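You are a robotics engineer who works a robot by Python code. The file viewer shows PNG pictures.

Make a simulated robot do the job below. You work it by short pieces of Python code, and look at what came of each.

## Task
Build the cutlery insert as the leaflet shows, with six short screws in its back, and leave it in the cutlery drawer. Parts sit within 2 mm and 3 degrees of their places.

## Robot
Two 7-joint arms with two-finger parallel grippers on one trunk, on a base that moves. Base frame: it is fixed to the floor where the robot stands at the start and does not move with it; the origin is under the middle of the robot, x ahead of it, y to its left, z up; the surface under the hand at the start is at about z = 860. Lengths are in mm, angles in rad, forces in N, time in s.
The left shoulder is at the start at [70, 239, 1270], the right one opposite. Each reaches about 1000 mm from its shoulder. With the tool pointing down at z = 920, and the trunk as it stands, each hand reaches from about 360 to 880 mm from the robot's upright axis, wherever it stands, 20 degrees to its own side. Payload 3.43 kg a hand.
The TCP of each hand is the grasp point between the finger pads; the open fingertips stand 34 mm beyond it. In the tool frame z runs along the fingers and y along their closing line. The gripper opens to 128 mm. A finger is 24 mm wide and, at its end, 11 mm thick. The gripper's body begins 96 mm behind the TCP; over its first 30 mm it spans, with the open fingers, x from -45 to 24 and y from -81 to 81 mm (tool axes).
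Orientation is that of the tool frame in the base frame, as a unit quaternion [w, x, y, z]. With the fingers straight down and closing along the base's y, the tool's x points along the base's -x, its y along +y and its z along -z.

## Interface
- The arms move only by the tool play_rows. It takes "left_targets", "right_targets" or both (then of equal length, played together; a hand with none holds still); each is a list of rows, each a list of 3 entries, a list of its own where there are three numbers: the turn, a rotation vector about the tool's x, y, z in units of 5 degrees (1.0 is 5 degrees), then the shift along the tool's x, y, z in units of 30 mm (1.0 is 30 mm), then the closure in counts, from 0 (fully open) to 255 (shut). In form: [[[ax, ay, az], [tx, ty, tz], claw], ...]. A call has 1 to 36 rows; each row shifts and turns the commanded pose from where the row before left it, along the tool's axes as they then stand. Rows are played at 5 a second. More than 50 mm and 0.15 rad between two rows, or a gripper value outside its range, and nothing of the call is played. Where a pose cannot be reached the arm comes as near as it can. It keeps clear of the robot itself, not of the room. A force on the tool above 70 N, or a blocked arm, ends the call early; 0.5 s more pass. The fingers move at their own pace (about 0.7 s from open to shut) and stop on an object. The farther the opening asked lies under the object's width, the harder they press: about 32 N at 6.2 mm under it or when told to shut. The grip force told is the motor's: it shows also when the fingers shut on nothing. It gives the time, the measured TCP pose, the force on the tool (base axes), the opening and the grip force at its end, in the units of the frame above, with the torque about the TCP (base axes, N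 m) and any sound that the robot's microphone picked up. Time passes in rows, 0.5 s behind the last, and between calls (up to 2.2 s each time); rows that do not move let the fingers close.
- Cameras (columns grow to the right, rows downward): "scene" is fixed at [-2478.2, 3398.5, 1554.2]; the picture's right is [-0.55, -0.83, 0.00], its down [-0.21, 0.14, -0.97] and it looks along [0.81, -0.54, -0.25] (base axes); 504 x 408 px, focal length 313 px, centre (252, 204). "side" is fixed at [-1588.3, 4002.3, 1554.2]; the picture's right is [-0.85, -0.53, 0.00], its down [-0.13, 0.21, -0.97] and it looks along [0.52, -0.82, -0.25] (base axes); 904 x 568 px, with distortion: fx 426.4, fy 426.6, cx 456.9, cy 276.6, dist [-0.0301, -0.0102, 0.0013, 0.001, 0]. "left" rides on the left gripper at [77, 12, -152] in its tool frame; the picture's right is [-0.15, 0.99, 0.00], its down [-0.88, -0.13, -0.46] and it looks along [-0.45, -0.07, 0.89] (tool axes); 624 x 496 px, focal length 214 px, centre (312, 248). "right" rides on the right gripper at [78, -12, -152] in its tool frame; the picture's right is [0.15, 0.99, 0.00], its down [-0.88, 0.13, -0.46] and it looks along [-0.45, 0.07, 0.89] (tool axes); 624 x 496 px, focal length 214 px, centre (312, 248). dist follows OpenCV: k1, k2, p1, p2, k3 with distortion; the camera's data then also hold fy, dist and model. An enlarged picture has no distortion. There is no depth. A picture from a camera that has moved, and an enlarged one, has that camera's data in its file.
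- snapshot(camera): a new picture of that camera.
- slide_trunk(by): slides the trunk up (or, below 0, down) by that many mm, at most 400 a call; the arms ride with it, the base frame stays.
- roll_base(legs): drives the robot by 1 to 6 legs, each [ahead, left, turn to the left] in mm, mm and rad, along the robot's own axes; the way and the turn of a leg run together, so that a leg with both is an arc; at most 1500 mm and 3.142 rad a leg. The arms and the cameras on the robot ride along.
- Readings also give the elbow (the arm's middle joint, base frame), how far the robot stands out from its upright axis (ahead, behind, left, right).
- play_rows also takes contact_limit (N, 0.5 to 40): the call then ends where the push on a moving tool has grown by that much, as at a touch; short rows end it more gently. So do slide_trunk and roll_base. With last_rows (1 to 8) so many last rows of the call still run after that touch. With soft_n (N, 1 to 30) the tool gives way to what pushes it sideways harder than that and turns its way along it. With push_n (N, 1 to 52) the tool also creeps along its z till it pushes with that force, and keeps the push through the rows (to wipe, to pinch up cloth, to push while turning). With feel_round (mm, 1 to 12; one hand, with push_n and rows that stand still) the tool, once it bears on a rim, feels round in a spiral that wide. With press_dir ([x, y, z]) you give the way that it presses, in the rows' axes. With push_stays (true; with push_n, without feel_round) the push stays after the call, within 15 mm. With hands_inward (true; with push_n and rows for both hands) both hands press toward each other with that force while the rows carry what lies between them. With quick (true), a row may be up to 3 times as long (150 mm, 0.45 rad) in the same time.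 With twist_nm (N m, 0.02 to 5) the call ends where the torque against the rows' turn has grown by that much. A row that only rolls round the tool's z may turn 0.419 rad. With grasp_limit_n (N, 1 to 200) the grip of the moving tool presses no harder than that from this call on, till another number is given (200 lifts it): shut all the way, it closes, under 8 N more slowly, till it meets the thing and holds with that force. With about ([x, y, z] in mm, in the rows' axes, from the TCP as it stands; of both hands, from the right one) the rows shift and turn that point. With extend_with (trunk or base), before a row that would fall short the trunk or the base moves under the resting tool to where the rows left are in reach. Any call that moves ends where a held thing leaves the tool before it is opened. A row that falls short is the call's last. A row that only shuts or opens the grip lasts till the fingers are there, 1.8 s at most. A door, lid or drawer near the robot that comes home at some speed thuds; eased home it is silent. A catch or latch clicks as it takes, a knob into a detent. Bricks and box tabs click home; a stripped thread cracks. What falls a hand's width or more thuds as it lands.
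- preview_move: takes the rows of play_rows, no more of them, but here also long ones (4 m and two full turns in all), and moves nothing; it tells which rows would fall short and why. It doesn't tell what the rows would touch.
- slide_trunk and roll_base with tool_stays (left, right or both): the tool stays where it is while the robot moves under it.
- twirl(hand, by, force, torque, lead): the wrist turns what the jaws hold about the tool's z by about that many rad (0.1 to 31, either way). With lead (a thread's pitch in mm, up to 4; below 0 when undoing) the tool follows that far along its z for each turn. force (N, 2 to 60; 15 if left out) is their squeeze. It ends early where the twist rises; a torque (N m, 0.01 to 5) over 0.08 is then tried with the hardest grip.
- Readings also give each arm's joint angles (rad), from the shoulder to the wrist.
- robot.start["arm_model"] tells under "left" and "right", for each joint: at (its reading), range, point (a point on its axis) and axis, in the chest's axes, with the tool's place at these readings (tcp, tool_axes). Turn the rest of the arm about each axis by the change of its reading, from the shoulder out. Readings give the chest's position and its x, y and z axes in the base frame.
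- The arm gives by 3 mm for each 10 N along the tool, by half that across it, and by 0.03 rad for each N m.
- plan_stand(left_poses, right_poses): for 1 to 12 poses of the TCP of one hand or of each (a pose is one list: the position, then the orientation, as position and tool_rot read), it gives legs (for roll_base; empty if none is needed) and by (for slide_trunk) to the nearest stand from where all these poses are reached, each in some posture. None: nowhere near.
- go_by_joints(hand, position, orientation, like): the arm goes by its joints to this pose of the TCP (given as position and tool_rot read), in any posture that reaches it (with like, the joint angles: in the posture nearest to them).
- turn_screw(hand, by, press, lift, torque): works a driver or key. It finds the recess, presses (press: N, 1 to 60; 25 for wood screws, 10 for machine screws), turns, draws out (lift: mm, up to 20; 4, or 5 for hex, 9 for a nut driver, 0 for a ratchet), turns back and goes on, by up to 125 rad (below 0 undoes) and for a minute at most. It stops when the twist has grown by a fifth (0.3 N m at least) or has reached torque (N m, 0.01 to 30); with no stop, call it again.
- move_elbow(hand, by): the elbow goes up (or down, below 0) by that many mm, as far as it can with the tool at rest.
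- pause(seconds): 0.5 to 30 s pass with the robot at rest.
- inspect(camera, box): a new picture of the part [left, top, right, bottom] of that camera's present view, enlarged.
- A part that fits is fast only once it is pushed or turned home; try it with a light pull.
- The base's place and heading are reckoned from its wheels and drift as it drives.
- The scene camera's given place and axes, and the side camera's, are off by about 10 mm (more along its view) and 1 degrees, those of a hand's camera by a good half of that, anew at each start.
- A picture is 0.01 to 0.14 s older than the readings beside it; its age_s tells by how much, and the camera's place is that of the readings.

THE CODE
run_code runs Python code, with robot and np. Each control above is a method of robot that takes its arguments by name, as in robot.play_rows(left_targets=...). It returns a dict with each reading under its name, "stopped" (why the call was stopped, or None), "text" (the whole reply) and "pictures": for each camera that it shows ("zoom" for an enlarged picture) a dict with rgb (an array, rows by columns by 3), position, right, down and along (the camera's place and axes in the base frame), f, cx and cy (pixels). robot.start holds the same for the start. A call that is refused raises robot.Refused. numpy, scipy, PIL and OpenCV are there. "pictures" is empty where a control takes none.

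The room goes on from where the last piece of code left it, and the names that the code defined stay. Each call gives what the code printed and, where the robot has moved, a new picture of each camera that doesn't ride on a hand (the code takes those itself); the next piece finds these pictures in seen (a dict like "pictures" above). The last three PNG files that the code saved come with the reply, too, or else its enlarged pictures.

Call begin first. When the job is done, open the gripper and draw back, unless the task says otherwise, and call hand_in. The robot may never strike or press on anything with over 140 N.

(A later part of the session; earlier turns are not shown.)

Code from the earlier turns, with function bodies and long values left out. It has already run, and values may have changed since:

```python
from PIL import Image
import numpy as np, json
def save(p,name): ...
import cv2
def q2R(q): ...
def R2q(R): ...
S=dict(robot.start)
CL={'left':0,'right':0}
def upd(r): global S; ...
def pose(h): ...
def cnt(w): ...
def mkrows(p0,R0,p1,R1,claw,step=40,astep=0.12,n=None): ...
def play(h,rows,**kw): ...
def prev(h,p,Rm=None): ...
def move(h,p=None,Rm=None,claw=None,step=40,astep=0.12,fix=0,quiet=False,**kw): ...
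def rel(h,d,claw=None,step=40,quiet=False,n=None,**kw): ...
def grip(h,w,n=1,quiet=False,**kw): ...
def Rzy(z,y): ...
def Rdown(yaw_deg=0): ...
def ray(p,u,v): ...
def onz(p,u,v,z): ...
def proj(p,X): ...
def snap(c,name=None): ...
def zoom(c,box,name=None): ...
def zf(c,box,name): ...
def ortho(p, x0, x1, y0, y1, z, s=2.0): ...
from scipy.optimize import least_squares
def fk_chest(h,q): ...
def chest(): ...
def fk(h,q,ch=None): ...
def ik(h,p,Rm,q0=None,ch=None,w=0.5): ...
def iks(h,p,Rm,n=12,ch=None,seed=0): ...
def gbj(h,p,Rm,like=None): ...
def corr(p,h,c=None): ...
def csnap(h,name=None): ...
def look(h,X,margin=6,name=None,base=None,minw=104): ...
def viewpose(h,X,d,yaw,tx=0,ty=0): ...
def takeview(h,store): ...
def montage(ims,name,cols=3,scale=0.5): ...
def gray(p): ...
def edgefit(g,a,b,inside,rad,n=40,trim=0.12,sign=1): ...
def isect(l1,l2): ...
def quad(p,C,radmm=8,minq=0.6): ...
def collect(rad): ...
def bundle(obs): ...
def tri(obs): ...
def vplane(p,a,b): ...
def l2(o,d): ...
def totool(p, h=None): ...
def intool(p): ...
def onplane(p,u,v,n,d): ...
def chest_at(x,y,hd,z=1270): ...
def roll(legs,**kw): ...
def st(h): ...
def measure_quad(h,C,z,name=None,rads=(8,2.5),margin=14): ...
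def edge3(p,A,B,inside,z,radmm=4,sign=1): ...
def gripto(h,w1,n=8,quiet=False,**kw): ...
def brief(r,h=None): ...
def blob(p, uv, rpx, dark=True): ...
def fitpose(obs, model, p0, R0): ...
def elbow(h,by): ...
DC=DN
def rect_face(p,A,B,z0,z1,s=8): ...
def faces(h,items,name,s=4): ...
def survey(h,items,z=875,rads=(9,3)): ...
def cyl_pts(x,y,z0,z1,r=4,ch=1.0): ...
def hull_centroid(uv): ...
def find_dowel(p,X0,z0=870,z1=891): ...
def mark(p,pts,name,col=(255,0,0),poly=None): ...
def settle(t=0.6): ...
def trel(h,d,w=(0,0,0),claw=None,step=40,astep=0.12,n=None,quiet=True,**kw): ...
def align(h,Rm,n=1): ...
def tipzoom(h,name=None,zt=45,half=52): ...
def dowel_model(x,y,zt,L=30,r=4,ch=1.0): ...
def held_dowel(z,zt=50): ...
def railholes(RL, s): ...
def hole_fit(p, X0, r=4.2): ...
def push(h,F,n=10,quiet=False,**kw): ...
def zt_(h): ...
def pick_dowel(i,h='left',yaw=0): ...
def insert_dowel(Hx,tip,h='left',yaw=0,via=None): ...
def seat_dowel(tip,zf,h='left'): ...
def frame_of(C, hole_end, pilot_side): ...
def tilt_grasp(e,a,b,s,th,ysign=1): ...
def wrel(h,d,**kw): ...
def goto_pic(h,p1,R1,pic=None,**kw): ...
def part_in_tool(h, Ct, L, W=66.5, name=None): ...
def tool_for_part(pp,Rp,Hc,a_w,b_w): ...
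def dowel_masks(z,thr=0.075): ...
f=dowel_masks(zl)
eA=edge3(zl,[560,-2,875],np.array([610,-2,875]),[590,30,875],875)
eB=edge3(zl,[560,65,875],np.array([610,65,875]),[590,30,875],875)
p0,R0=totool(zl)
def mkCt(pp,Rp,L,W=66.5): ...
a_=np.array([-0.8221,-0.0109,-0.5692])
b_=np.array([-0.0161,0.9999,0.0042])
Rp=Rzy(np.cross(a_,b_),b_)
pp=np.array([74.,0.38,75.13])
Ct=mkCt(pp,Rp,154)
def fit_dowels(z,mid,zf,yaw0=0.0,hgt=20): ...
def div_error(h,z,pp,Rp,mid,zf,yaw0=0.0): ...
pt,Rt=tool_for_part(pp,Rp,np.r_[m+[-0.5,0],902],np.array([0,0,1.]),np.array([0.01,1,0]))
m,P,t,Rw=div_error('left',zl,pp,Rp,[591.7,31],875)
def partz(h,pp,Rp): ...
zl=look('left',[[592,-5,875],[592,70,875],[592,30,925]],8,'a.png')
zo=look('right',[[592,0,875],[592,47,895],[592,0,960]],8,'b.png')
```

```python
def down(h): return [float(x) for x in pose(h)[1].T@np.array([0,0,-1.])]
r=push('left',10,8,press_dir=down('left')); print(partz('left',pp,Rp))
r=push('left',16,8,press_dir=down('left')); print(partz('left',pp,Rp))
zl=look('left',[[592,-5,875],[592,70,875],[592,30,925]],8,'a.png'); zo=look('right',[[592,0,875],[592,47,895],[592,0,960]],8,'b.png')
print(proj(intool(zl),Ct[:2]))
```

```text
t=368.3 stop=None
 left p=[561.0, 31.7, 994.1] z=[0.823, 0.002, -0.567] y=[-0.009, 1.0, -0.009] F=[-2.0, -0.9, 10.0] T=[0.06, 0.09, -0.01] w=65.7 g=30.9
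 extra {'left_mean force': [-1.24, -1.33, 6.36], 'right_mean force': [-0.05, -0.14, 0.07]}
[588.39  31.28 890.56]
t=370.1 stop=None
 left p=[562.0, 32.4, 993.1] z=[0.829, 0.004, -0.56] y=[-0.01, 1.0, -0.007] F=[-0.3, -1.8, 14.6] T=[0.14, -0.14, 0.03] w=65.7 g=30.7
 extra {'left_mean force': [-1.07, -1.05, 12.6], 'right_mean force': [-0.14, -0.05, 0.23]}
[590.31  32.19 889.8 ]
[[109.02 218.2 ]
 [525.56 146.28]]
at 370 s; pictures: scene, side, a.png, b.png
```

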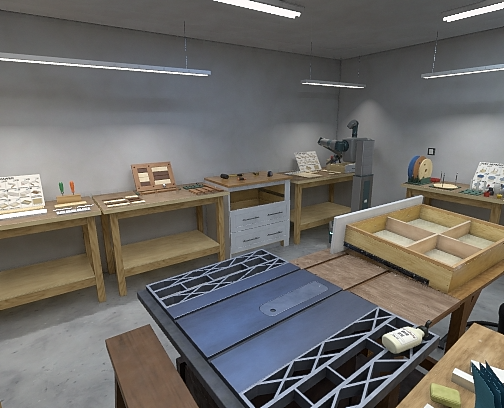

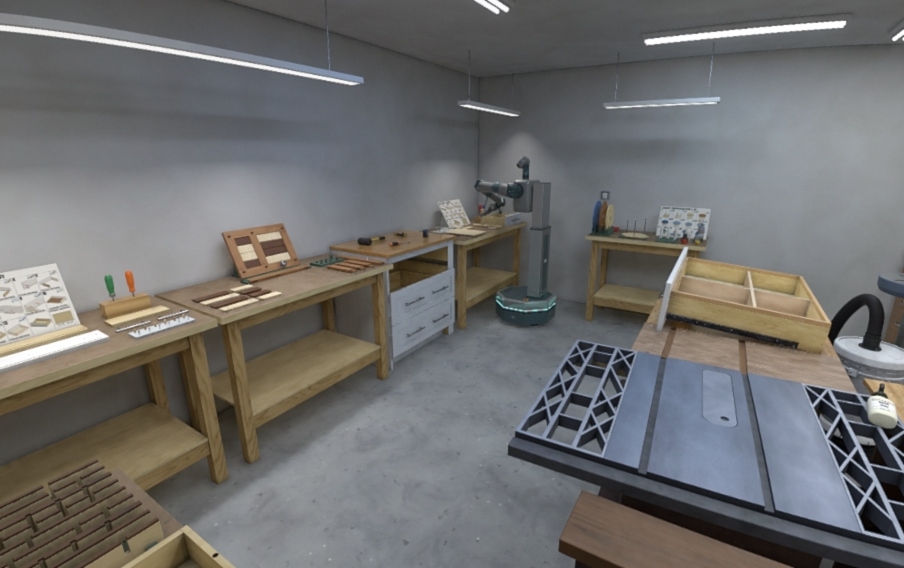

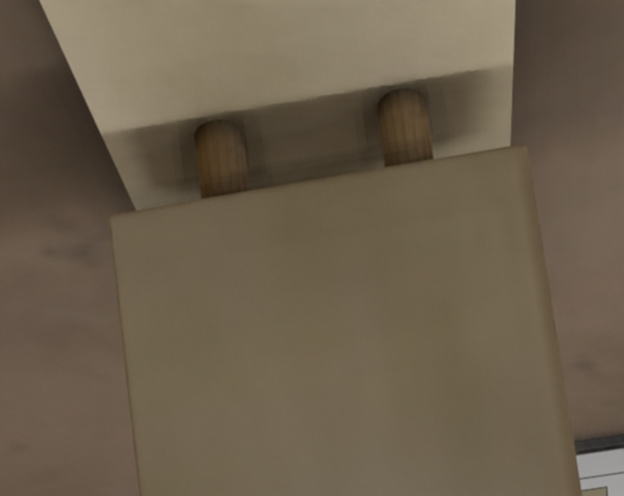

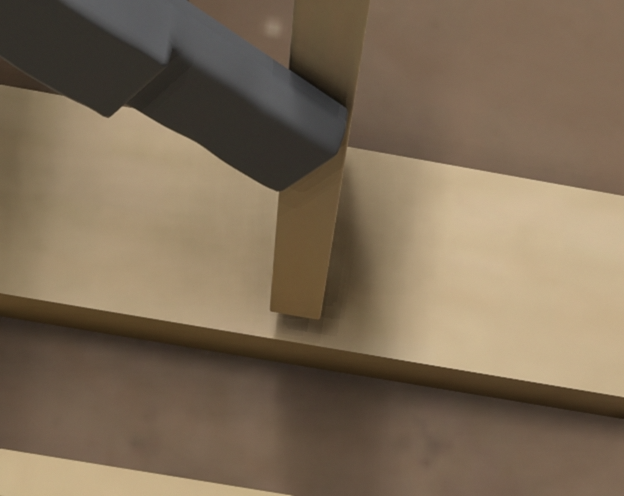

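```python
for F in(22,30):
    r=push('left',F,8,press_dir=down('left')); print(partz('left',pp,Rp))
zl=look('left',[[592,-5,875],[592,70,875],[592,30,925]],8,'a.png'); zo=look('right',[[592,0,875],[592,47,895],[592,0,960]],8,'b.png')
print(proj(intool(zl),Ct[:2]))
```

```text
t=371.9 stop=None
 left p=[561.8, 32.6, 991.3] z=[0.835, 0.001, -0.55] y=[-0.007, 1.0, -0.008] F=[0.1, -1.3, 20.3] T=[0.18, -0.36, -0.06] w=65.7 g=30.8
 extra {'left_mean force': [-0.52, -1.95, 18.45], 'right_mean force': [-0.05, 0.08, 0.12]}
[591.31  32.24 888.34]
t=373.7 stop=None
 left p=[561.3, 32.3, 989.2] z=[0.842, 0.001, -0.539] y=[-0.007, 1.0, -0.008] F=[-0.9, -0.3, 27.3] T=[0.15, -0.72, -0.06] w=65.7 g=30.4
 extra {'left_mean force': [-0.83, -1.26, 25.23], 'right_mean force': [0.13, 0.02, 0.0]}
[592.19  31.94 886.65]
[[109.02 200.3 ]
 [525.56 128.38]]
at 374 s; pictures: scene, side, a.png, b.png
```

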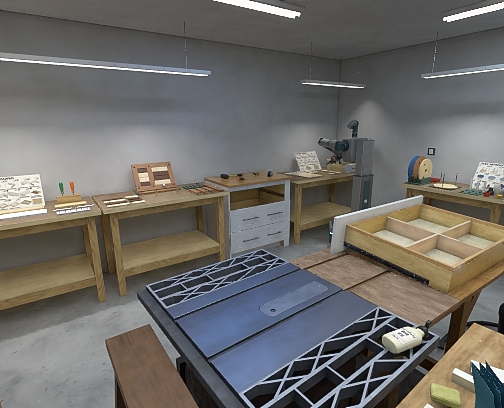

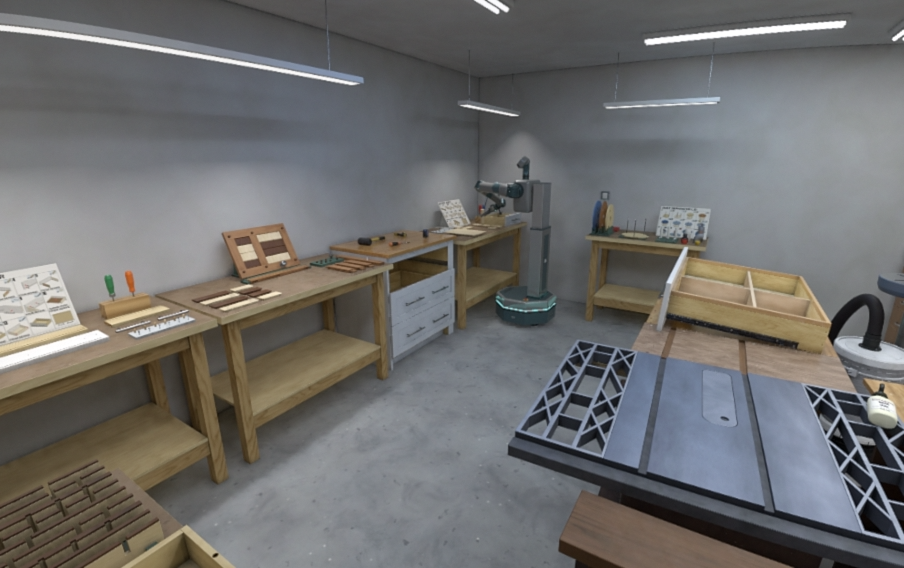

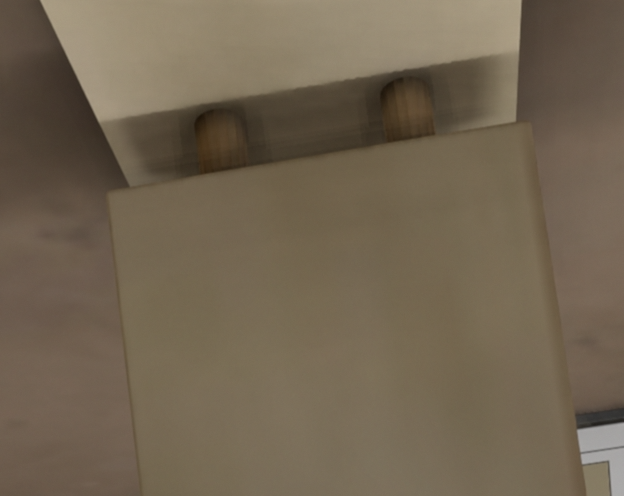

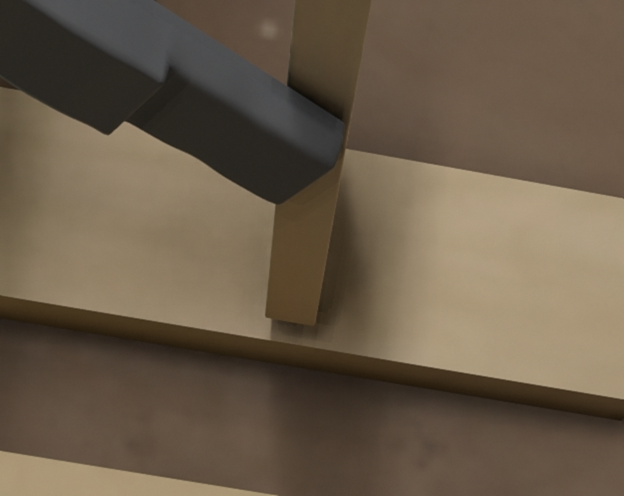

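```python
def unload(h,target=1.0):
    for i in range(5):
        F=np.array(S[h+'_force']); 
        if np.linalg.norm(F)<target+1.5: break
        Rm=pose(h)[1]; Ft=Rm.T@F; trel(h,Ft*[0.15,0.15,0.27],step=3)
    return S[h+'_force']
print(unload('left')); gripto('left',90,4)
trel('left',[0,0,-70],step=20)
move('left',[520,32,1140],Rdown(0),quiet=True)
move('left',[591,32,1100],Rdown(0),claw=cnt(60),fix=1); settle()
ztop=875+154+11.5
Cq=np.array([[583.5,-1,ztop],[598.5,-1,ztop],[598.5,65.5,ztop],[583.5,65.5,ztop]])
z=look('left',Cq,10); mark(z,Cq,'a.png');
zo=look('right',[[592,0,875],[592,47,895],[592,0,1080]],8,'b.png')
```

```text
[1.3, 1.1, 1.5]
t=377.9 stop=None
 left p=[561.5, 31.4, 988.7] z=[0.824, 0.0, -0.567] y=[-0.005, 1.0, -0.007] F=[0.8, 0.4, -0.1] T=[-0.01, 0.01, 0.04] w=89.7 g=0.2
 extra {'left_mean force': [0.58, -0.1, 0.38], 'right_mean force': [0.01, -0.16, -0.14]}
t=383.4 stop=None
 left p=[592.1, 32.8, 1099.5] z=[-0.0, 0.004, -1.0] y=[-0.004, 1.0, 0.004] F=[-0.4, -0.7, -0.8] T=[-0.04, -0.02, 0.0] w=59.4 g=0.0
at 384 s; pictures: scene, side, a.png, b.png
```

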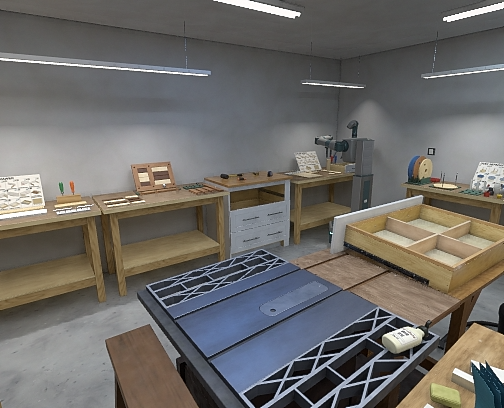

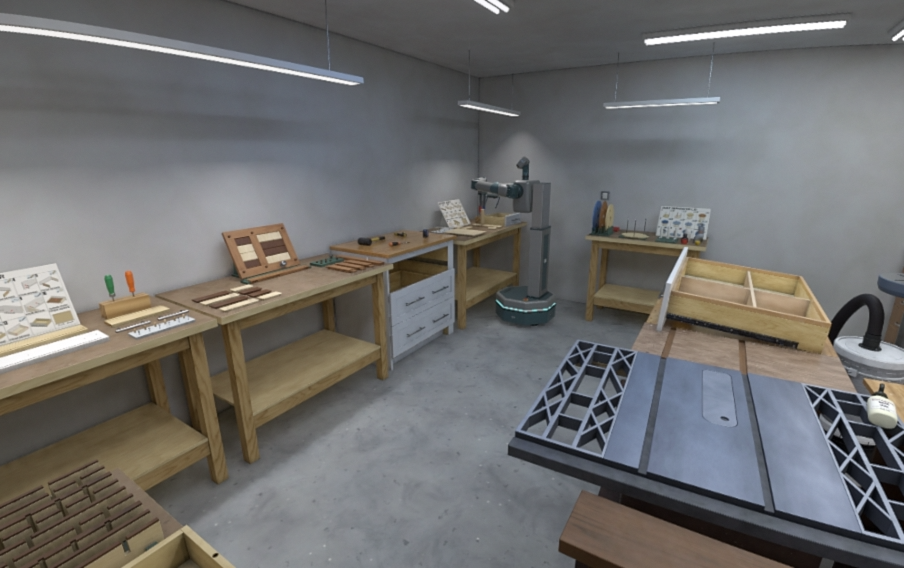

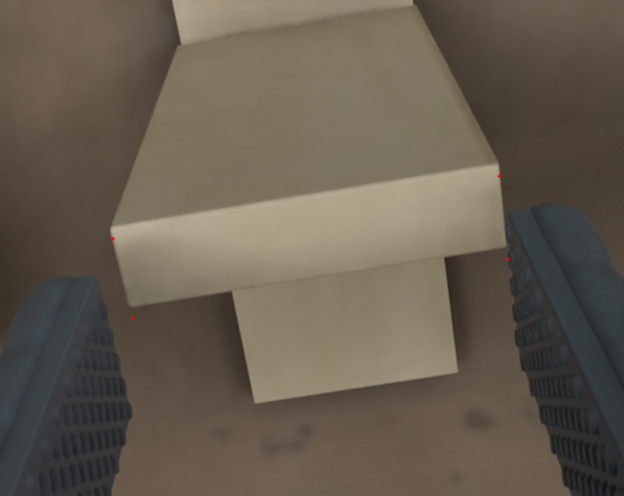

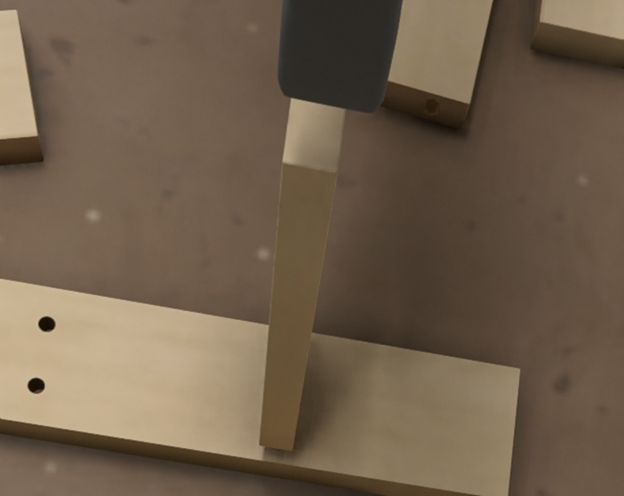

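```python
gripto('left',0,2,quiet=True)
goto_pic('left',[589,32,ztop+34+5],Rdown(0),z,step=8)
r=trel('left',[0,0,12],step=1,contact_limit=3,quiet=False); print('gap',zt_('left')-34-154-875)
for F in(25,35,45):
    r=push('left',F,8); print('gap',zt_('left')-34-154-875)
zo=look('right',[[592,0,875],[592,47,895],[592,0,1080]],8,'b.png')
```

```text
t=388.9 stop=stopped in row 10 (left hand): the force on the tool changed by as much as was asked; the 
 left p=[589.3, 32.7, 1074.0] z=[-0.0, -0.006, -1.0] y=[0.006, 1.0, -0.006] F=[0.0, 0.2, 1.3] T=[0.02, 0.03, -0.02] w=0.0 g=24.6
gap 11.0
t=390.6 stop=None
 left p=[589.2, 32.2, 1073.8] z=[-0.0, -0.008, -1.0] y=[0.006, 1.0, -0.008] F=[-1.4, 1.6, 23.6] T=[0.05, 0.08, 0.04] w=0.0 g=25.2
 extra {'left_mean force': [-0.28, 1.31, 19.96], 'right_mean force': [0.09, 0.16, -0.04]}
gap 10.799999999999955
t=392.4 stop=None
 left p=[589.3, 32.1, 1072.5] z=[0.004, -0.006, -1.0] y=[0.006, 1.0, -0.006] F=[-1.2, 1.5, 35.6] T=[0.28, 0.12, -0.06] w=0.0 g=25.1
 extra {'left_mean force': [-0.65, 1.6, 31.78], 'right_mean force': [-0.06, -0.08, -0.08]}
gap 9.5
t=394.2 stop=None
 left p=[589.7, 32.2, 1070.3] z=[0.004, -0.004, -1.0] y=[0.008, 1.0, -0.004] F=[-0.2, 1.2, 45.5] T=[0.28, 0.1, -0.02] w=0.0 g=25.6
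 extra {'left_mean force': [-0.7, 2.04, 41.77], 'right_mean force': [0.13, 0.1, 0.35]}
gap 7.2999999999999545
at 394 s; pictures: scene, side, b.png
```

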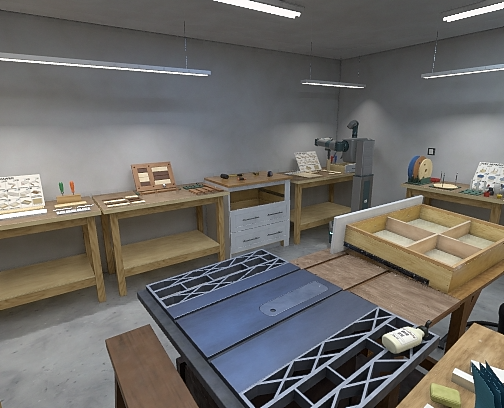

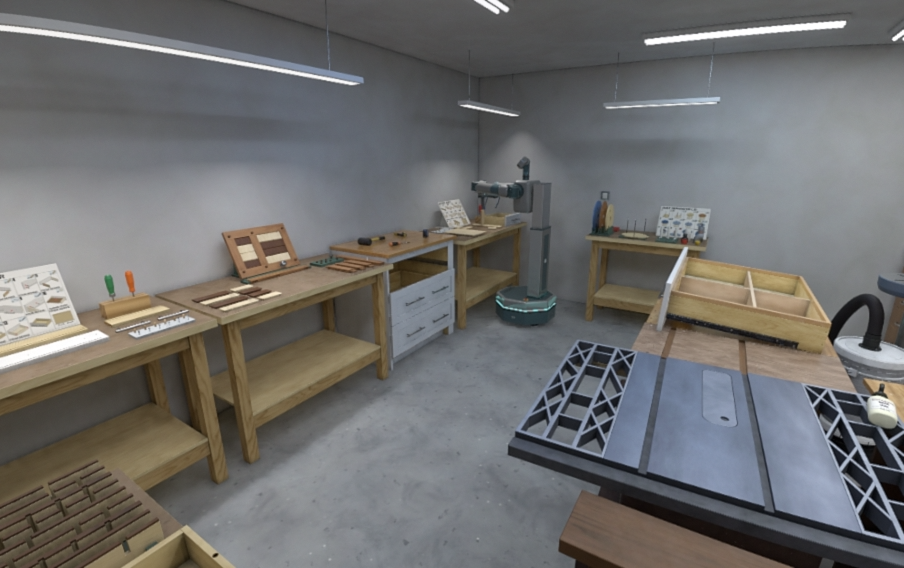

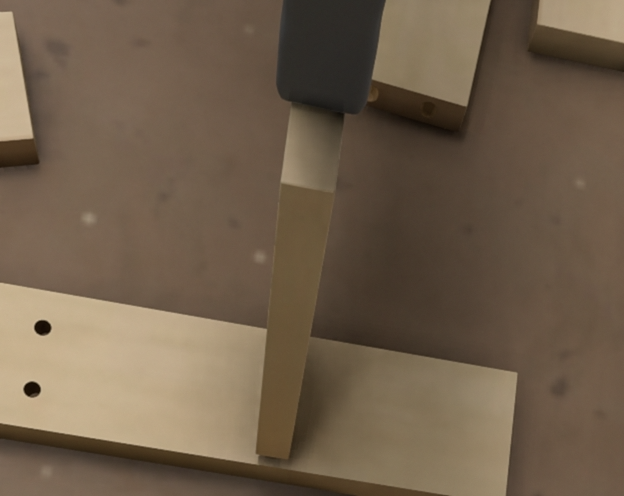

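```python
for F in(52,52):
    r=push('left',F,15); print('gap',zt_('left')-34-154-875)
```

```text
t=397.4 stop=None
 left p=[588.5, 31.2, 1068.5] z=[0.004, -0.004, -1.0] y=[0.008, 1.0, -0.004] F=[-1.1, 3.6, 51.7] T=[0.3, 0.08, -0.05] w=0.0 g=24.9
 extra {'left_mean force': [-0.8, 2.94, 50.7], 'right_mean force': [-0.15, -0.02, 0.01]}
gap 5.5
t=400.6 stop=None
 left p=[588.5, 31.2, 1068.5] z=[0.004, -0.004, -1.0] y=[0.008, 1.0, -0.004] F=[-0.4, 3.3, 50.8] T=[0.35, 0.14, -0.06] w=0.0 g=24.8
 extra {'left_mean force': [-0.84, 2.92, 51.55], 'right_mean force': [0.07, 0.02, 0.06]}
gap 5.5
at 401 s; pictures: scene, side
```

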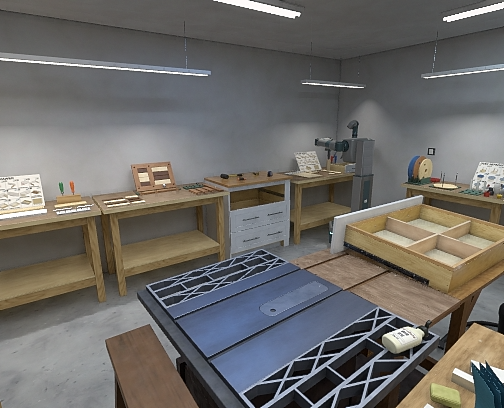

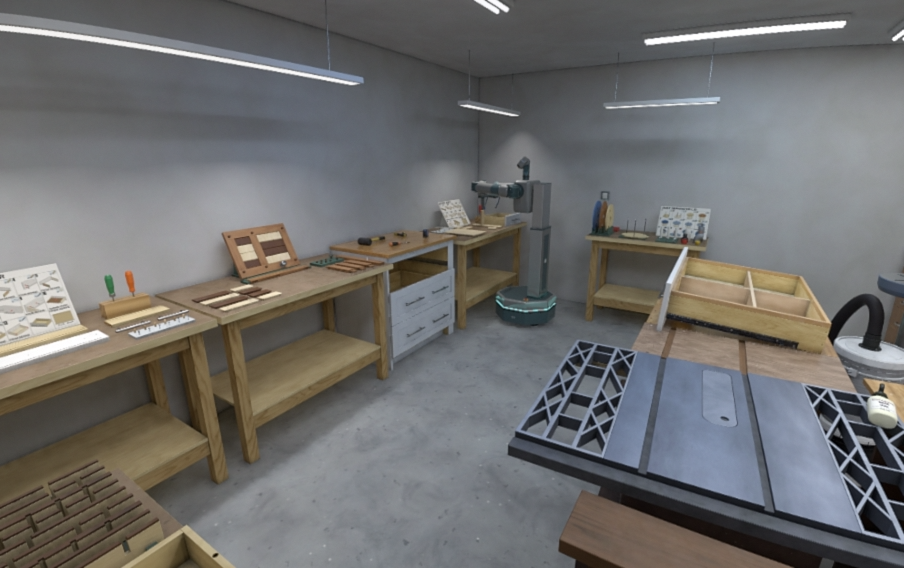

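```python
unload('left'); trel('left',[0,0,-20],step=10)
PH=np.radians(27)
RV={'left':Rzy([0,-np.sin(PH),-np.cos(PH)],[0,1,0]),'right':Rzy([0,np.sin(PH),-np.cos(PH)],[0,1,0])}
def vpose(h,c,ztop,up=0): return np.array([c[0],c[1]+(29.6 if h=='left' else -29.6),ztop+35.3+up])
ztop=875+154+5.5; c=np.array([589,32.])
move('left',vpose('left',c,ztop,12),RV['left'],fix=1); st('left')
move('right',[589,-110,1130],RV['right'],claw=cnt(60),fix=1); st('right'); settle()
Cq=np.array([[581.5,-1,ztop],[596.5,-1,ztop],[596.5,65.5,ztop],[581.5,65.5,ztop]])
z=look('right',Cq,14); mark(z,Cq,'a.png');
print(prev('right',vpose('right',c,ztop,0),RV['right']))
```

```text
t=406.8 stop=None
 left p=[589.6, 62.4, 1080.5] z=[-0.005, -0.457, -0.89] y=[-0.003, 0.89, -0.457] F=[-0.3, 0.7, -0.6] T=[0.0, 0.03, 0.0] w=0.0 g=25.3
  q [1.487, 0.201, -1.391, 1.59, 1.583, -1.267, 1.37] elbow [489.3, 492.8, 1242.6] out [690.0, 299.0, 359.0, 683.0]
t=411.0 stop=None
 right p=[589.8, -108.3, 1131.3] z=[0.002, 0.457, -0.89] y=[0.001, 0.89, 0.457] F=[0.6, 0.2, -0.9] T=[0.01, 0.02, -0.02] w=59.5 g=0.1
  q [1.566, 1.051, -1.379, 1.726, -1.182, 1.45, -2.452] elbow [304.6, -396.0, 1282.9] out [650.0, 299.0, 359.0, 675.0]
every row is in reach
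at 412 s; pictures: scene, side, a.png
```

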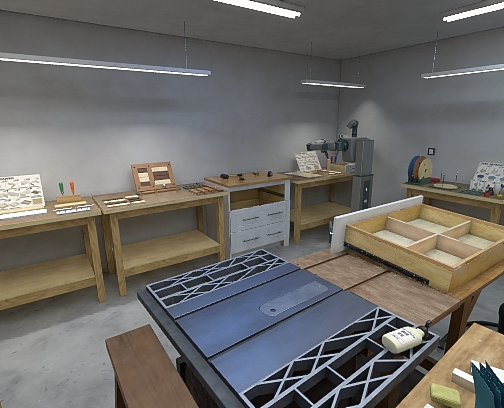

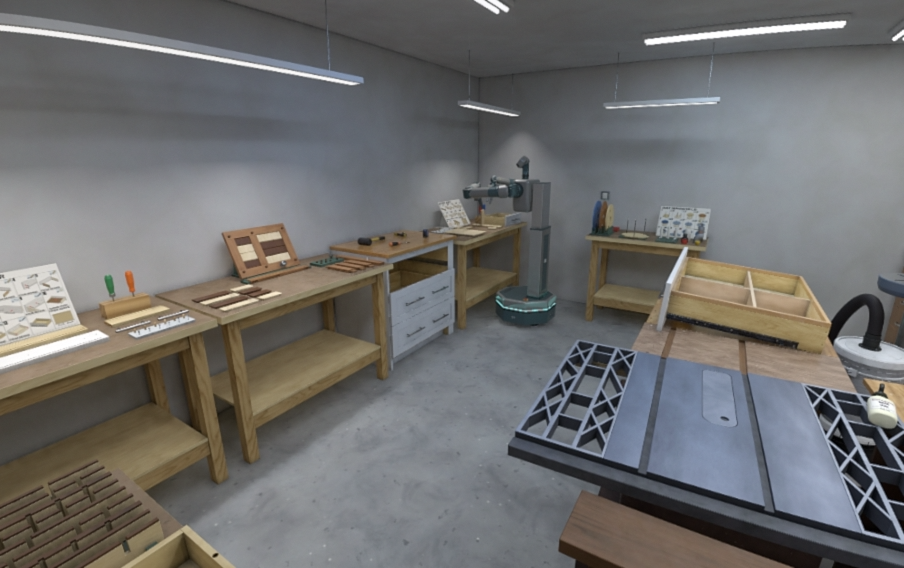

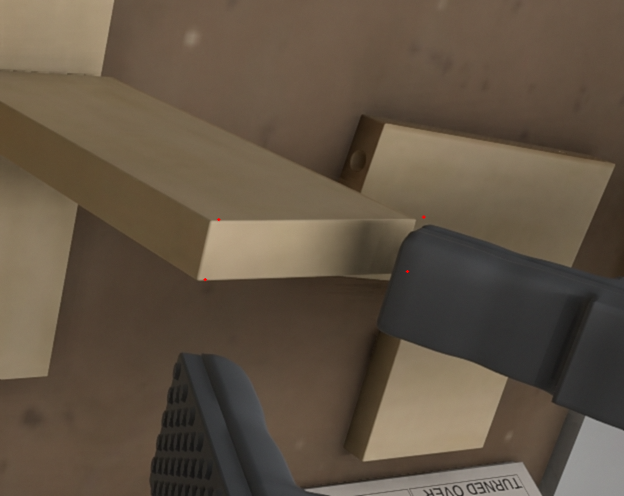

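```python
gripto('right',0,2,quiet=True)
move('right',vpose('right',c+[0,-25],ztop,20),RV['right'],quiet=True)
move('right',vpose('right',c+[0,-1.5],ztop,12),RV['right'],contact_limit=4); st('right'); settle()
zl=tipzoom('left','a.png',45); zr=tipzoom('right','b.png',45)
zs=zoom('side',[465,180,505,220],'c.png')
```

```text
t=415.8 stop=None
 right p=[588.6, -1.9, 1082.0] z=[-0.0, 0.457, -0.89] y=[-0.002, 0.89, 0.457] F=[-0.2, 0.1, -0.8] T=[0.03, 0.0, -0.01] w=0.1 g=25.1
  q [1.489, 0.897, -1.4, 1.829, -1.307, 1.307, -2.241] elbow [353.9, -355.2, 1258.9] out [649.0, 299.0, 359.0, 634.0]
at 416 s; pictures: scene, side, a.png, b.png, c.png
```

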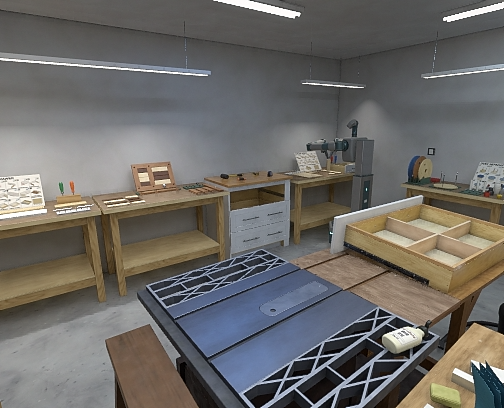

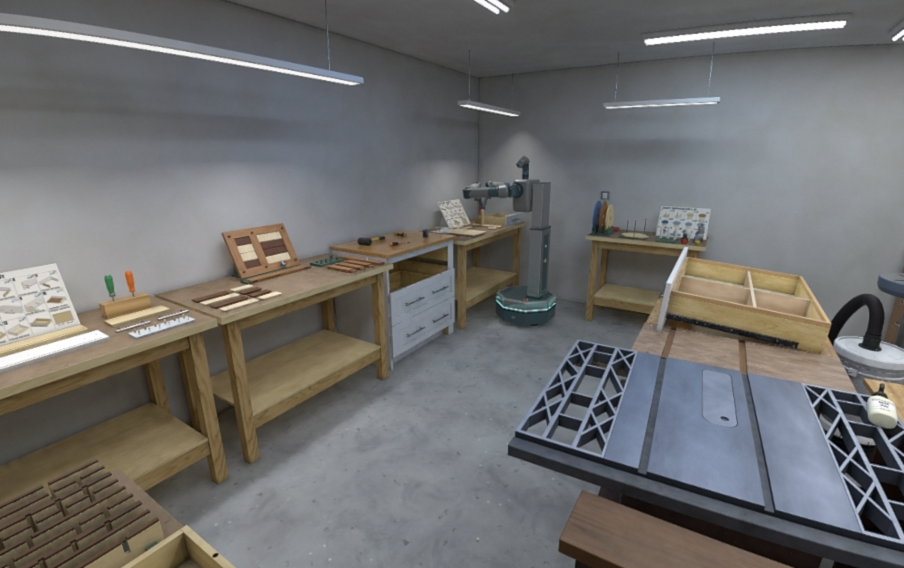

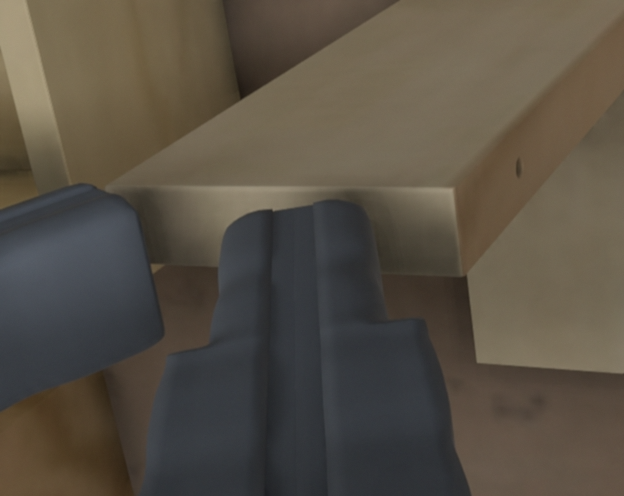

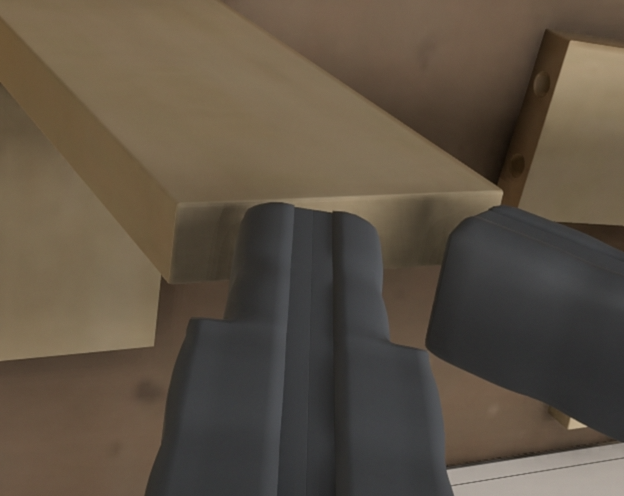

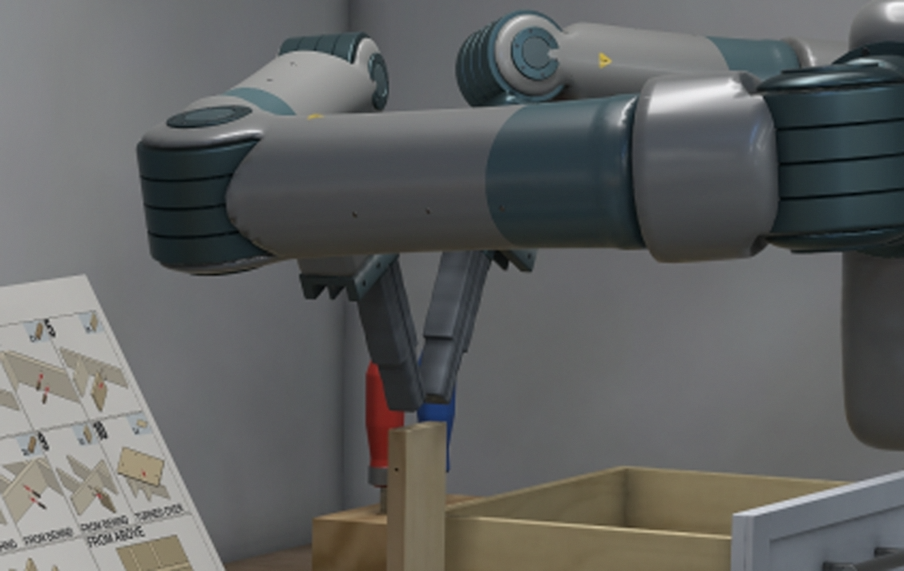

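```python
def both(dl,dr,n=1,**kw):
    rows={}
    for h,d in(('left',dl),('right',dr)):
        t=pose(h)[1].T@np.array(d,float)/n/30
        rows[h+'_targets']=[[[0,0,0],[float(x) for x in t],CL[h]]]*n
    return upd(robot.play_rows(**rows,**kw))
def vpress(base_z,Fmax=46,verbose=True):
    log=[]
    for it in range(24):
        Fl=np.array(S['left_force']);Fr=np.array(S['right_force'])
        g=[zt_(h)-35.3-base_z for h in('left','right')]; log.append((Fl[2]+Fr[2],np.mean(g)))
        if verbose: print('  L',Fl,'R',Fr,'gap',np.round(g,1))
        if min(Fl[2],Fr[2])>Fmax-3: break
        tgt=min(Fmax,(Fl[2]+Fr[2])/2+(12 if Fl[2]+Fr[2]<40 else 6))
        d=[]
        for F,sg in((Fl,-1),(Fr,1)):
            net=(Fl+Fr)[:2]
            d.append([0.05*net[0],0.05*net[1],-np.clip((tgt-F[2])*0.27,-1,4)])
        r=both(d[0],d[1],n=3)
        if r['stopped']: print(r['stopped']); break
    return log
wrel('left',[0,-1.5,-6]); wrel('right',[0,2,-6])
for h in('left','right'): wrel(h,[0,0,-14],step=1,contact_limit=3,quiet=False)
log=vpress(875+154,44)
```

```text
t=420.3 stop=stopped in row 8 (left hand): the force on the tool changed by as much as was asked; the c
 left p=[589.1, 60.7, 1069.4] z=[-0.005, -0.457, -0.89] y=[-0.005, 0.89, -0.457] F=[-0.9, -0.2, 1.1] T=[0.02, 0.02, 0.0] w=0.0 g=24.7
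t=422.8 stop=stopped in row 10 (right hand): the force on the tool changed by as much as was asked; the
 right p=[588.2, 0.5, 1068.8] z=[0.0, 0.459, -0.889] y=[0.0, 0.889, 0.459] F=[-1.6, 0.9, 1.0] T=[0.01, 0.0, -0.01] w=0.1 g=24.9
  L [-0.4  0.2  0.6] R [-1.6  0.9  1. ] gap [5.2 4.5]
  L [-2.2 -0.7  6. ] R [ 2.5 -0.1  3.5] gap [5.1 4.5]
  L [-2.4  2.7  9.9] R [ 2.  -1.8 10.9] gap [5.1 4.5]
  L [ 0.2  4.2 15.5] R [ 0.7 -2.5 14.9] gap [5.  4.5]
  L [-0.4  2.4 22.7] R [ 1.7 -2.6 19.6] gap [3.8 4.8]
  L [-0.9  1.2 24.5] R [ 1.5 -3.2 25.1] gap [3.7 4.8]
  L [ 0.4  1.5 26.4] R [ 0.9 -2.2 26.5] gap [3.5 4.6]
  L [ 0.8  1.7 28.9] R [-1.7 -1.3 30.4] gap [3.8 4.2]
  L [-0.4  2.3 29.7] R [ 1.1 -2.2 31.1] gap [3.8 3.7]
  L [-0.1  3.5 31.1] R [ 0.2 -2.6 32.2] gap [1.8 3.8]
  L [-0.3  2.4 32.1] R [ 0.5 -2.7 32.6] gap [1.6 3.6]
  L [-0.2  2.3 36.1] R [ 1.3 -3.1 35.7] gap [0.7 1.2]
  L [ 0.1  2.1 36.9] R [ 0.4 -5.  35.5] gap [0.3 0.9]
  L [ 0.  -0.1 38.2] R [-0.6 -2.2 38.2] gap [-0.6  0. ]
  L [ 1.8  0.1 39.9] R [ 0.2 -3.3 39.4] gap [-1.6 -1. ]
  L [ 1.7  1.3 41.6] R [-0.1 -2.4 41.1] gap [-2.  -1.5]
at 435 s; pictures: scene, side
```

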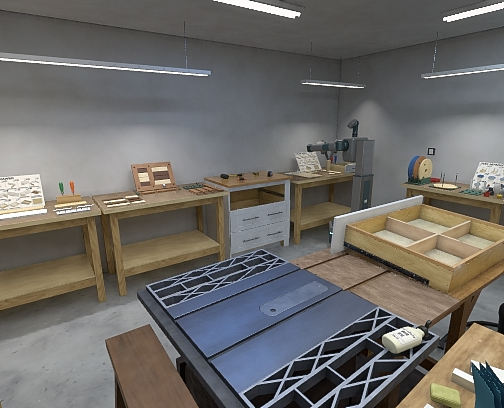

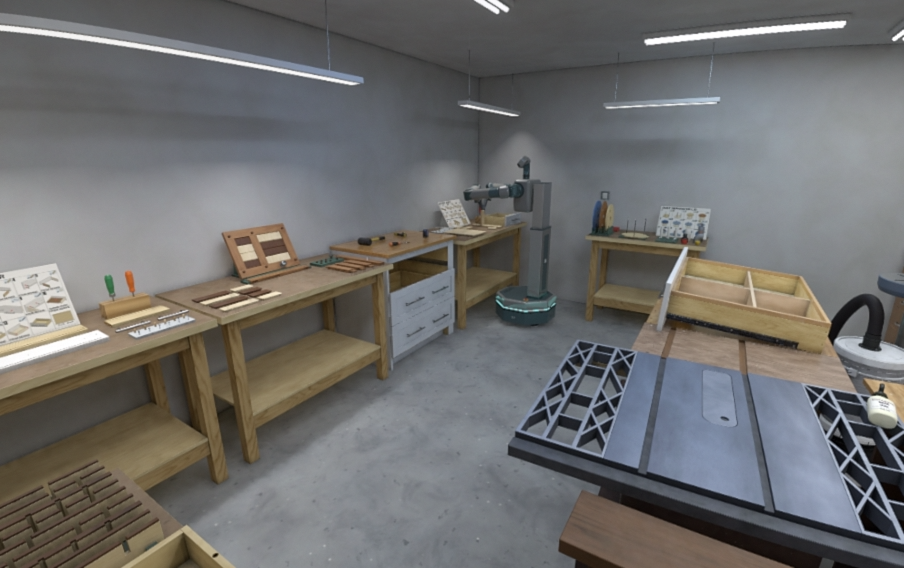

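```python
log=vpress(875+154,50)
both([0,0,6],[0,0,6],3); both([0,0,6],[0,0,6],3); r=both([0,5,25],[0,-5,25],3); brief(r)
move('right',[589,-130,1150],RV['right'],claw=0,quiet=True)
Rm=Rzy([0.8,0,-0.6],[0,1,0])
move('left',[520,100,1100],Rdown(0),claw=0,quiet=True)
move('left',[510,60,975],Rm); st('left'); settle()
zl=look('left',[[584,-5,875],[584,70,875],[584,30,900]],8,'a.png')
```

```text
L [ 1.7  1.3 41.6] R [-0.1 -2.4 41.1] gap [-2.  -1.5]
  L [ 0.5  2.3 40.9] R [-0.2 -3.3 44.7] gap [-2.4 -1.2]
  L [ 1.7  1.8 45.6] R [ 0.2 -2.9 45.9] gap [-2.6 -1.4]
  L [ 3.3  0.7 47.9] R [ 1.3 -2.6 46. ] gap [-2.6 -1.4]
  L [ 1.   2.6 50.2] R [ 1.9 -2.6 47.7] gap [-2.6 -1.4]
t=441.7 stop=None
 left p=[590.7, 64.3, 1069.5] z=[-0.005, -0.457, -0.89] y=[-0.003, 0.89, -0.457] F=[-0.1, -0.2, 0.0] T=[0.0, -0.01, 0.05] w=0.0 g=24.8
 right p=[588.5, -5.2, 1072.2] z=[0.0, 0.457, -0.89] y=[0.0, 0.89, 0.457] F=[-0.5, -0.4, -0.2] T=[0.01, 0.02, -0.01] w=0.1 g=24.9
t=448.3 stop=None
 left p=[508.3, 57.3, 973.9] z=[0.798, 0.002, -0.602] y=[-0.001, 1.0, 0.002] F=[-0.3, -0.4, -0.2] T=[0.0, -0.01, 0.0] w=127.5 g=0.2
  q [1.583, -0.204, -2.018, 1.99, 0.682, -1.778, 2.307] elbow [478.3, 322.3, 1259.2] out [648.0, 299.0, 307.0, 680.0]
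at 449 s; pictures: scene, side, a.png
```

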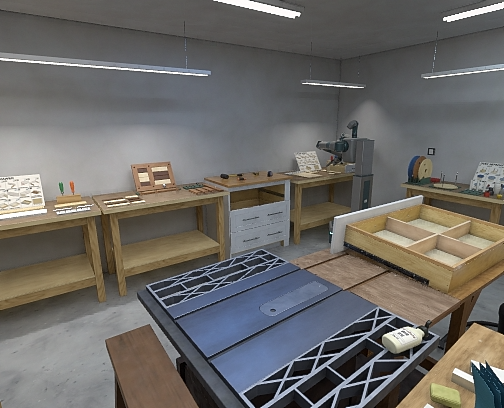

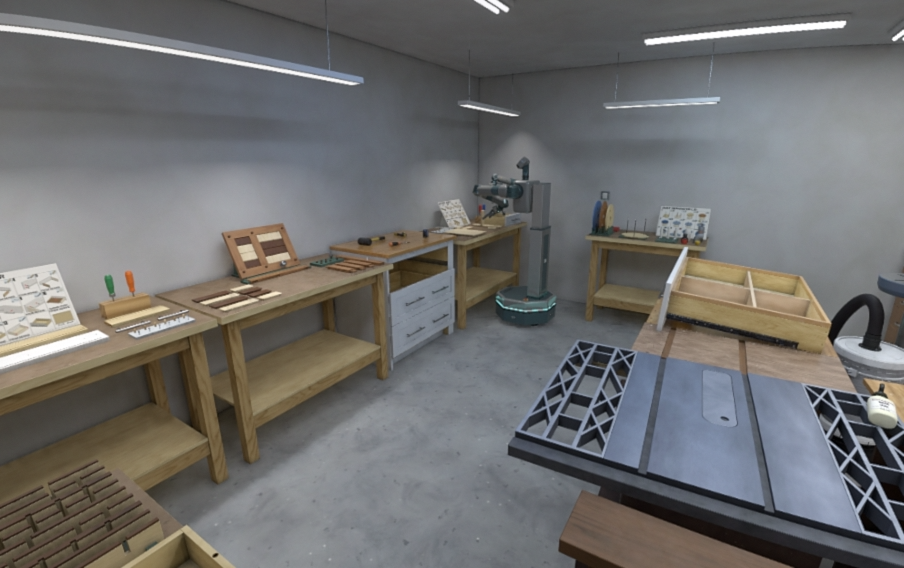

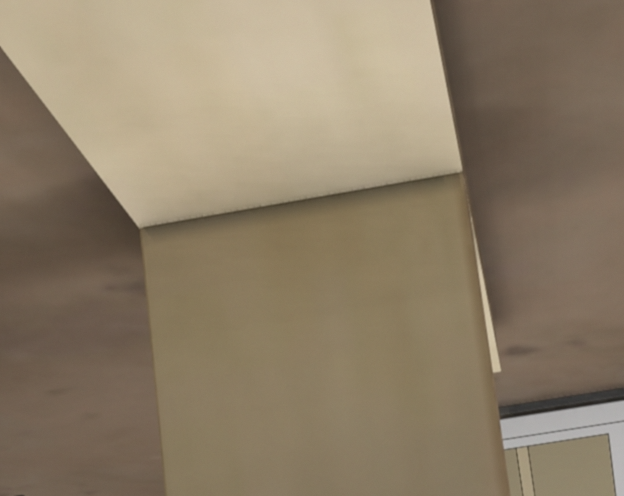

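```python
def do_dowel(i,Hx,via,via_back=True):
    tip,z=pick_dowel(i)
    move('left',[700,480,1020],Rdown(0),quiet=True)
    for v in via: move('left',v,Rdown(0),quiet=True)
    dep,X=insert_dowel(np.array(Hx,float),tip)
    if dep<1.8:
        print('not entered'); tipzoom('left','a.png',50); return False,tip,X
    ok=seat_dowel(tip,Hx[2]); return ok,tip,X
move('left',[480,120,1030],Rdown(0),quiet=True); move('left',[560,330,1030],Rdown(0),quiet=True)
ok,TIP,X=do_dowel(2,[481.5,17.5,875],[[481,150,1000],[481,20,980]]); print(ok)
if ok: gripto('left',60,2,quiet=True); settle(); z=look('left',[[481,16,885],[481,47,885]],8,'a.png')
```

```text
picked 2 e [ 0.1  -0.06 -0.07] tip [-0.34 -0.8  49.82] w 6.9
 hole [479.33  14.07 875.  ] 3.98 1.0 resid [ 0.8  -0.51  0.14] it 3
 touch depth 3.7 [0.3, 0.0, -2.2]
 after 14 N depth 8.2 [-2.4, 2.9, 13.9]
 pressed: proud 21.8 -> 18.8 [-1.1, 1.4, 31.7]
True
at 504 s; pictures: scene, side, a.png
```

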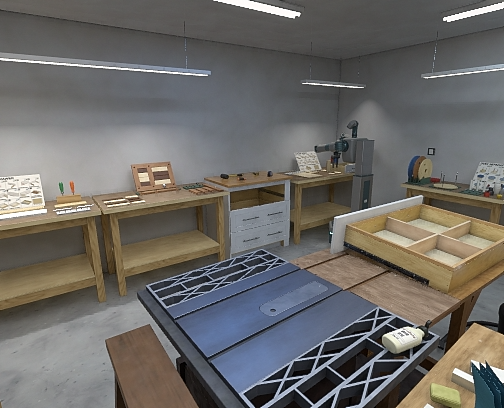

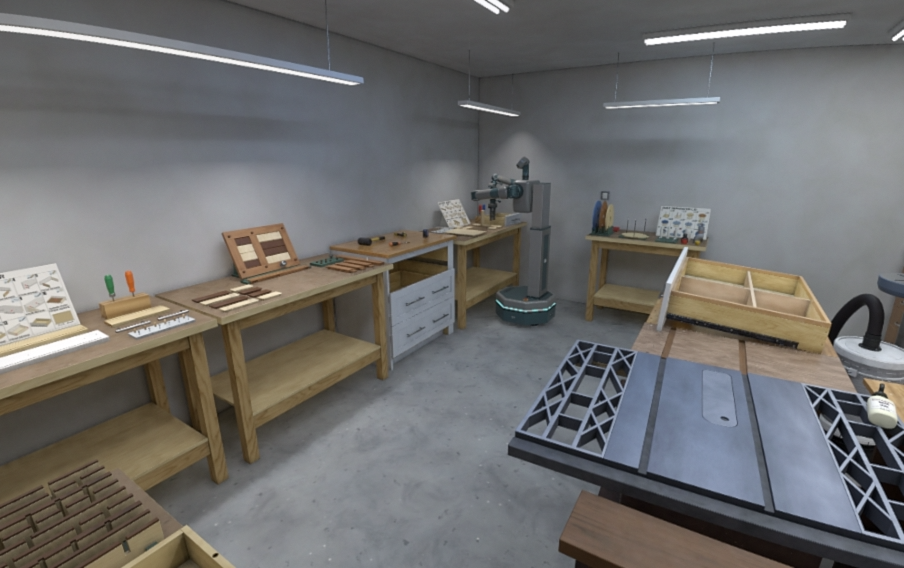

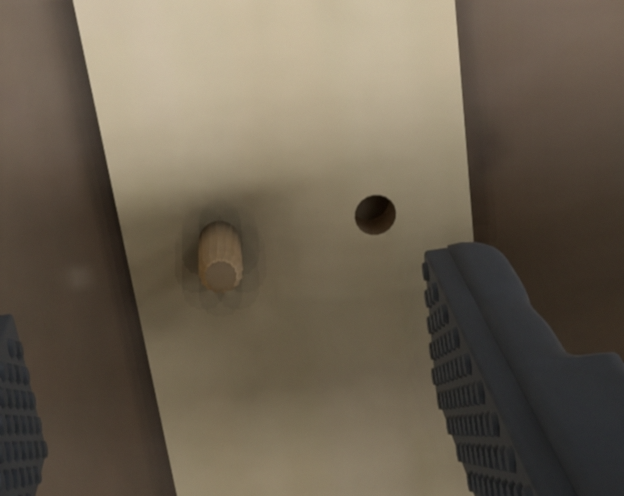

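```python
move('left',[480,170,1030],Rdown(0),quiet=True); move('left',[560,330,1030],Rdown(0),quiet=True)
ok,TIP,X=do_dowel(3,[479.6,44.5,875],[[481,170,1000],[480,46,980]]); print(ok)
if ok: gripto('left',60,2,quiet=True); settle(); z=look('left',[[481,16,885],[481,47,885]],8,'a.png')
```

```text
picked 3 e [-0.1   0.09 -0.23] tip [-1.04 -0.8  49.39] w 6.3
 hole [480.16  44.13 875.  ] 3.96 0.6666666666666666 resid [-0.31  0.43 -0.15] it 1
 touch depth 6.0 [-0.3, -0.7, -1.0]
 after 14 N depth 7.5 [0.1, 1.0, 13.2]
 pressed: proud 23.1 -> 19.6 [-3.3, 6.3, 31.3]
True
at 553 s; pictures: scene, side, a.png
```

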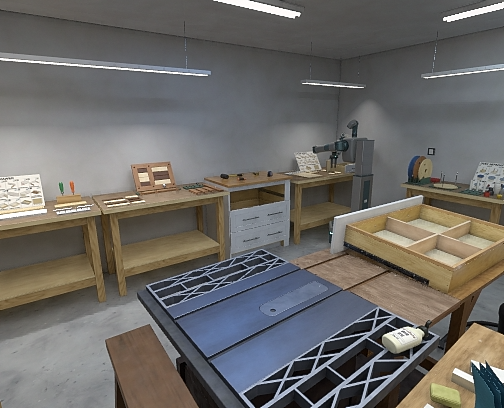

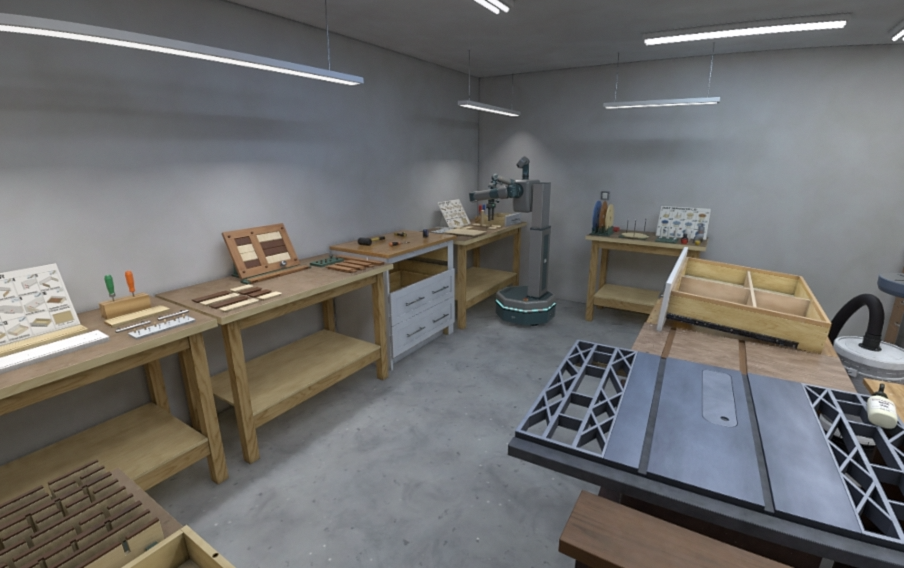

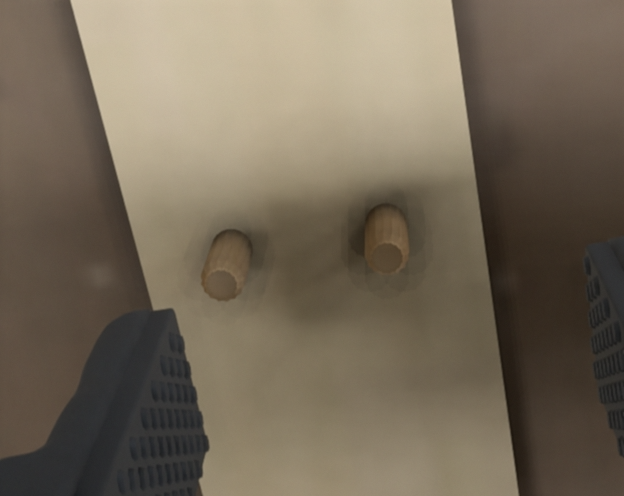

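```python
move('left',[480,170,1030],Rdown(0),claw=cnt(77),quiet=True)
e,a,b,Ld=frame_of(DC['L2'],3,0); print(e,a,b,Ld)
for thd in(35,45):
    th=np.radians(thd)
    pg,Rg=tilt_grasp(e,a,b,85,th); print(pg,prev('left',pg,Rg))
    q,e1,e2=ik('left',pg,Rg); print(q,e1)
    pp_=Rg.T@(e-pg); Rp_=Rg.T@np.column_stack([a,b,np.cross(a,b)])
    for zz in(905,885):
        pt,Rt=tool_for_part(pp_,Rp_,[480,29.5,zz],np.array([0,0,1.]),np.array([0,1,0.])); print(pt,prev('left',pt,Rt))
        q,e1,e2=ik('left',pt,Rt); print(q,e1,fk('left',q)[2][[3,5]].ravel())
```

```text
[626.22 201.4  875.  ] [0.1  0.99 0.  ] [-0.99  0.1   0.  ] 153.8438598336042
[636.89 305.36 895.73] every row is in reach
[ 1.12  0.63 -1.3   1.47  1.71 -1.15  2.15] 0.00018219120817944694
[ 451.77   29.5  1009.5 ] every row is in reach
[ 1.52 -0.29 -1.9   2.03  0.69 -1.99  2.29] 0.000779069598659821 [ 464.22  281.38 1237.46  258.48   29.44 1144.93]
[451.77  29.5  989.5 ] every row is in reach
[ 1.49 -0.3  -1.94  2.01  0.65 -1.98  2.3 ] 0.00079704037839917 [ 462.57  281.   1222.03  258.48   29.44 1124.93]
[637.35 309.88 893.53] every row is in reach
[ 1.03  0.65 -1.22  1.41  1.87 -1.11  1.98] 0.00024285500905215458
[ 453.97   29.5  1014.04] every row is in reach
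[ 1.53 -0.23 -1.79  2.01  0.83 -1.9   2.21] 0.0006562327994487264 [ 472.91  304.79 1244.52  287.14   29.44 1180.98]
[453.97  29.5  994.04] every row is in reach
[ 1.5  -0.24 -1.83  2.    0.79 -1.88  2.22] 0.0010871257531772155 [ 471.65  304.14 1230.69  287.14   29.44 1160.98]
at 555 s; pictures: scene, side
```

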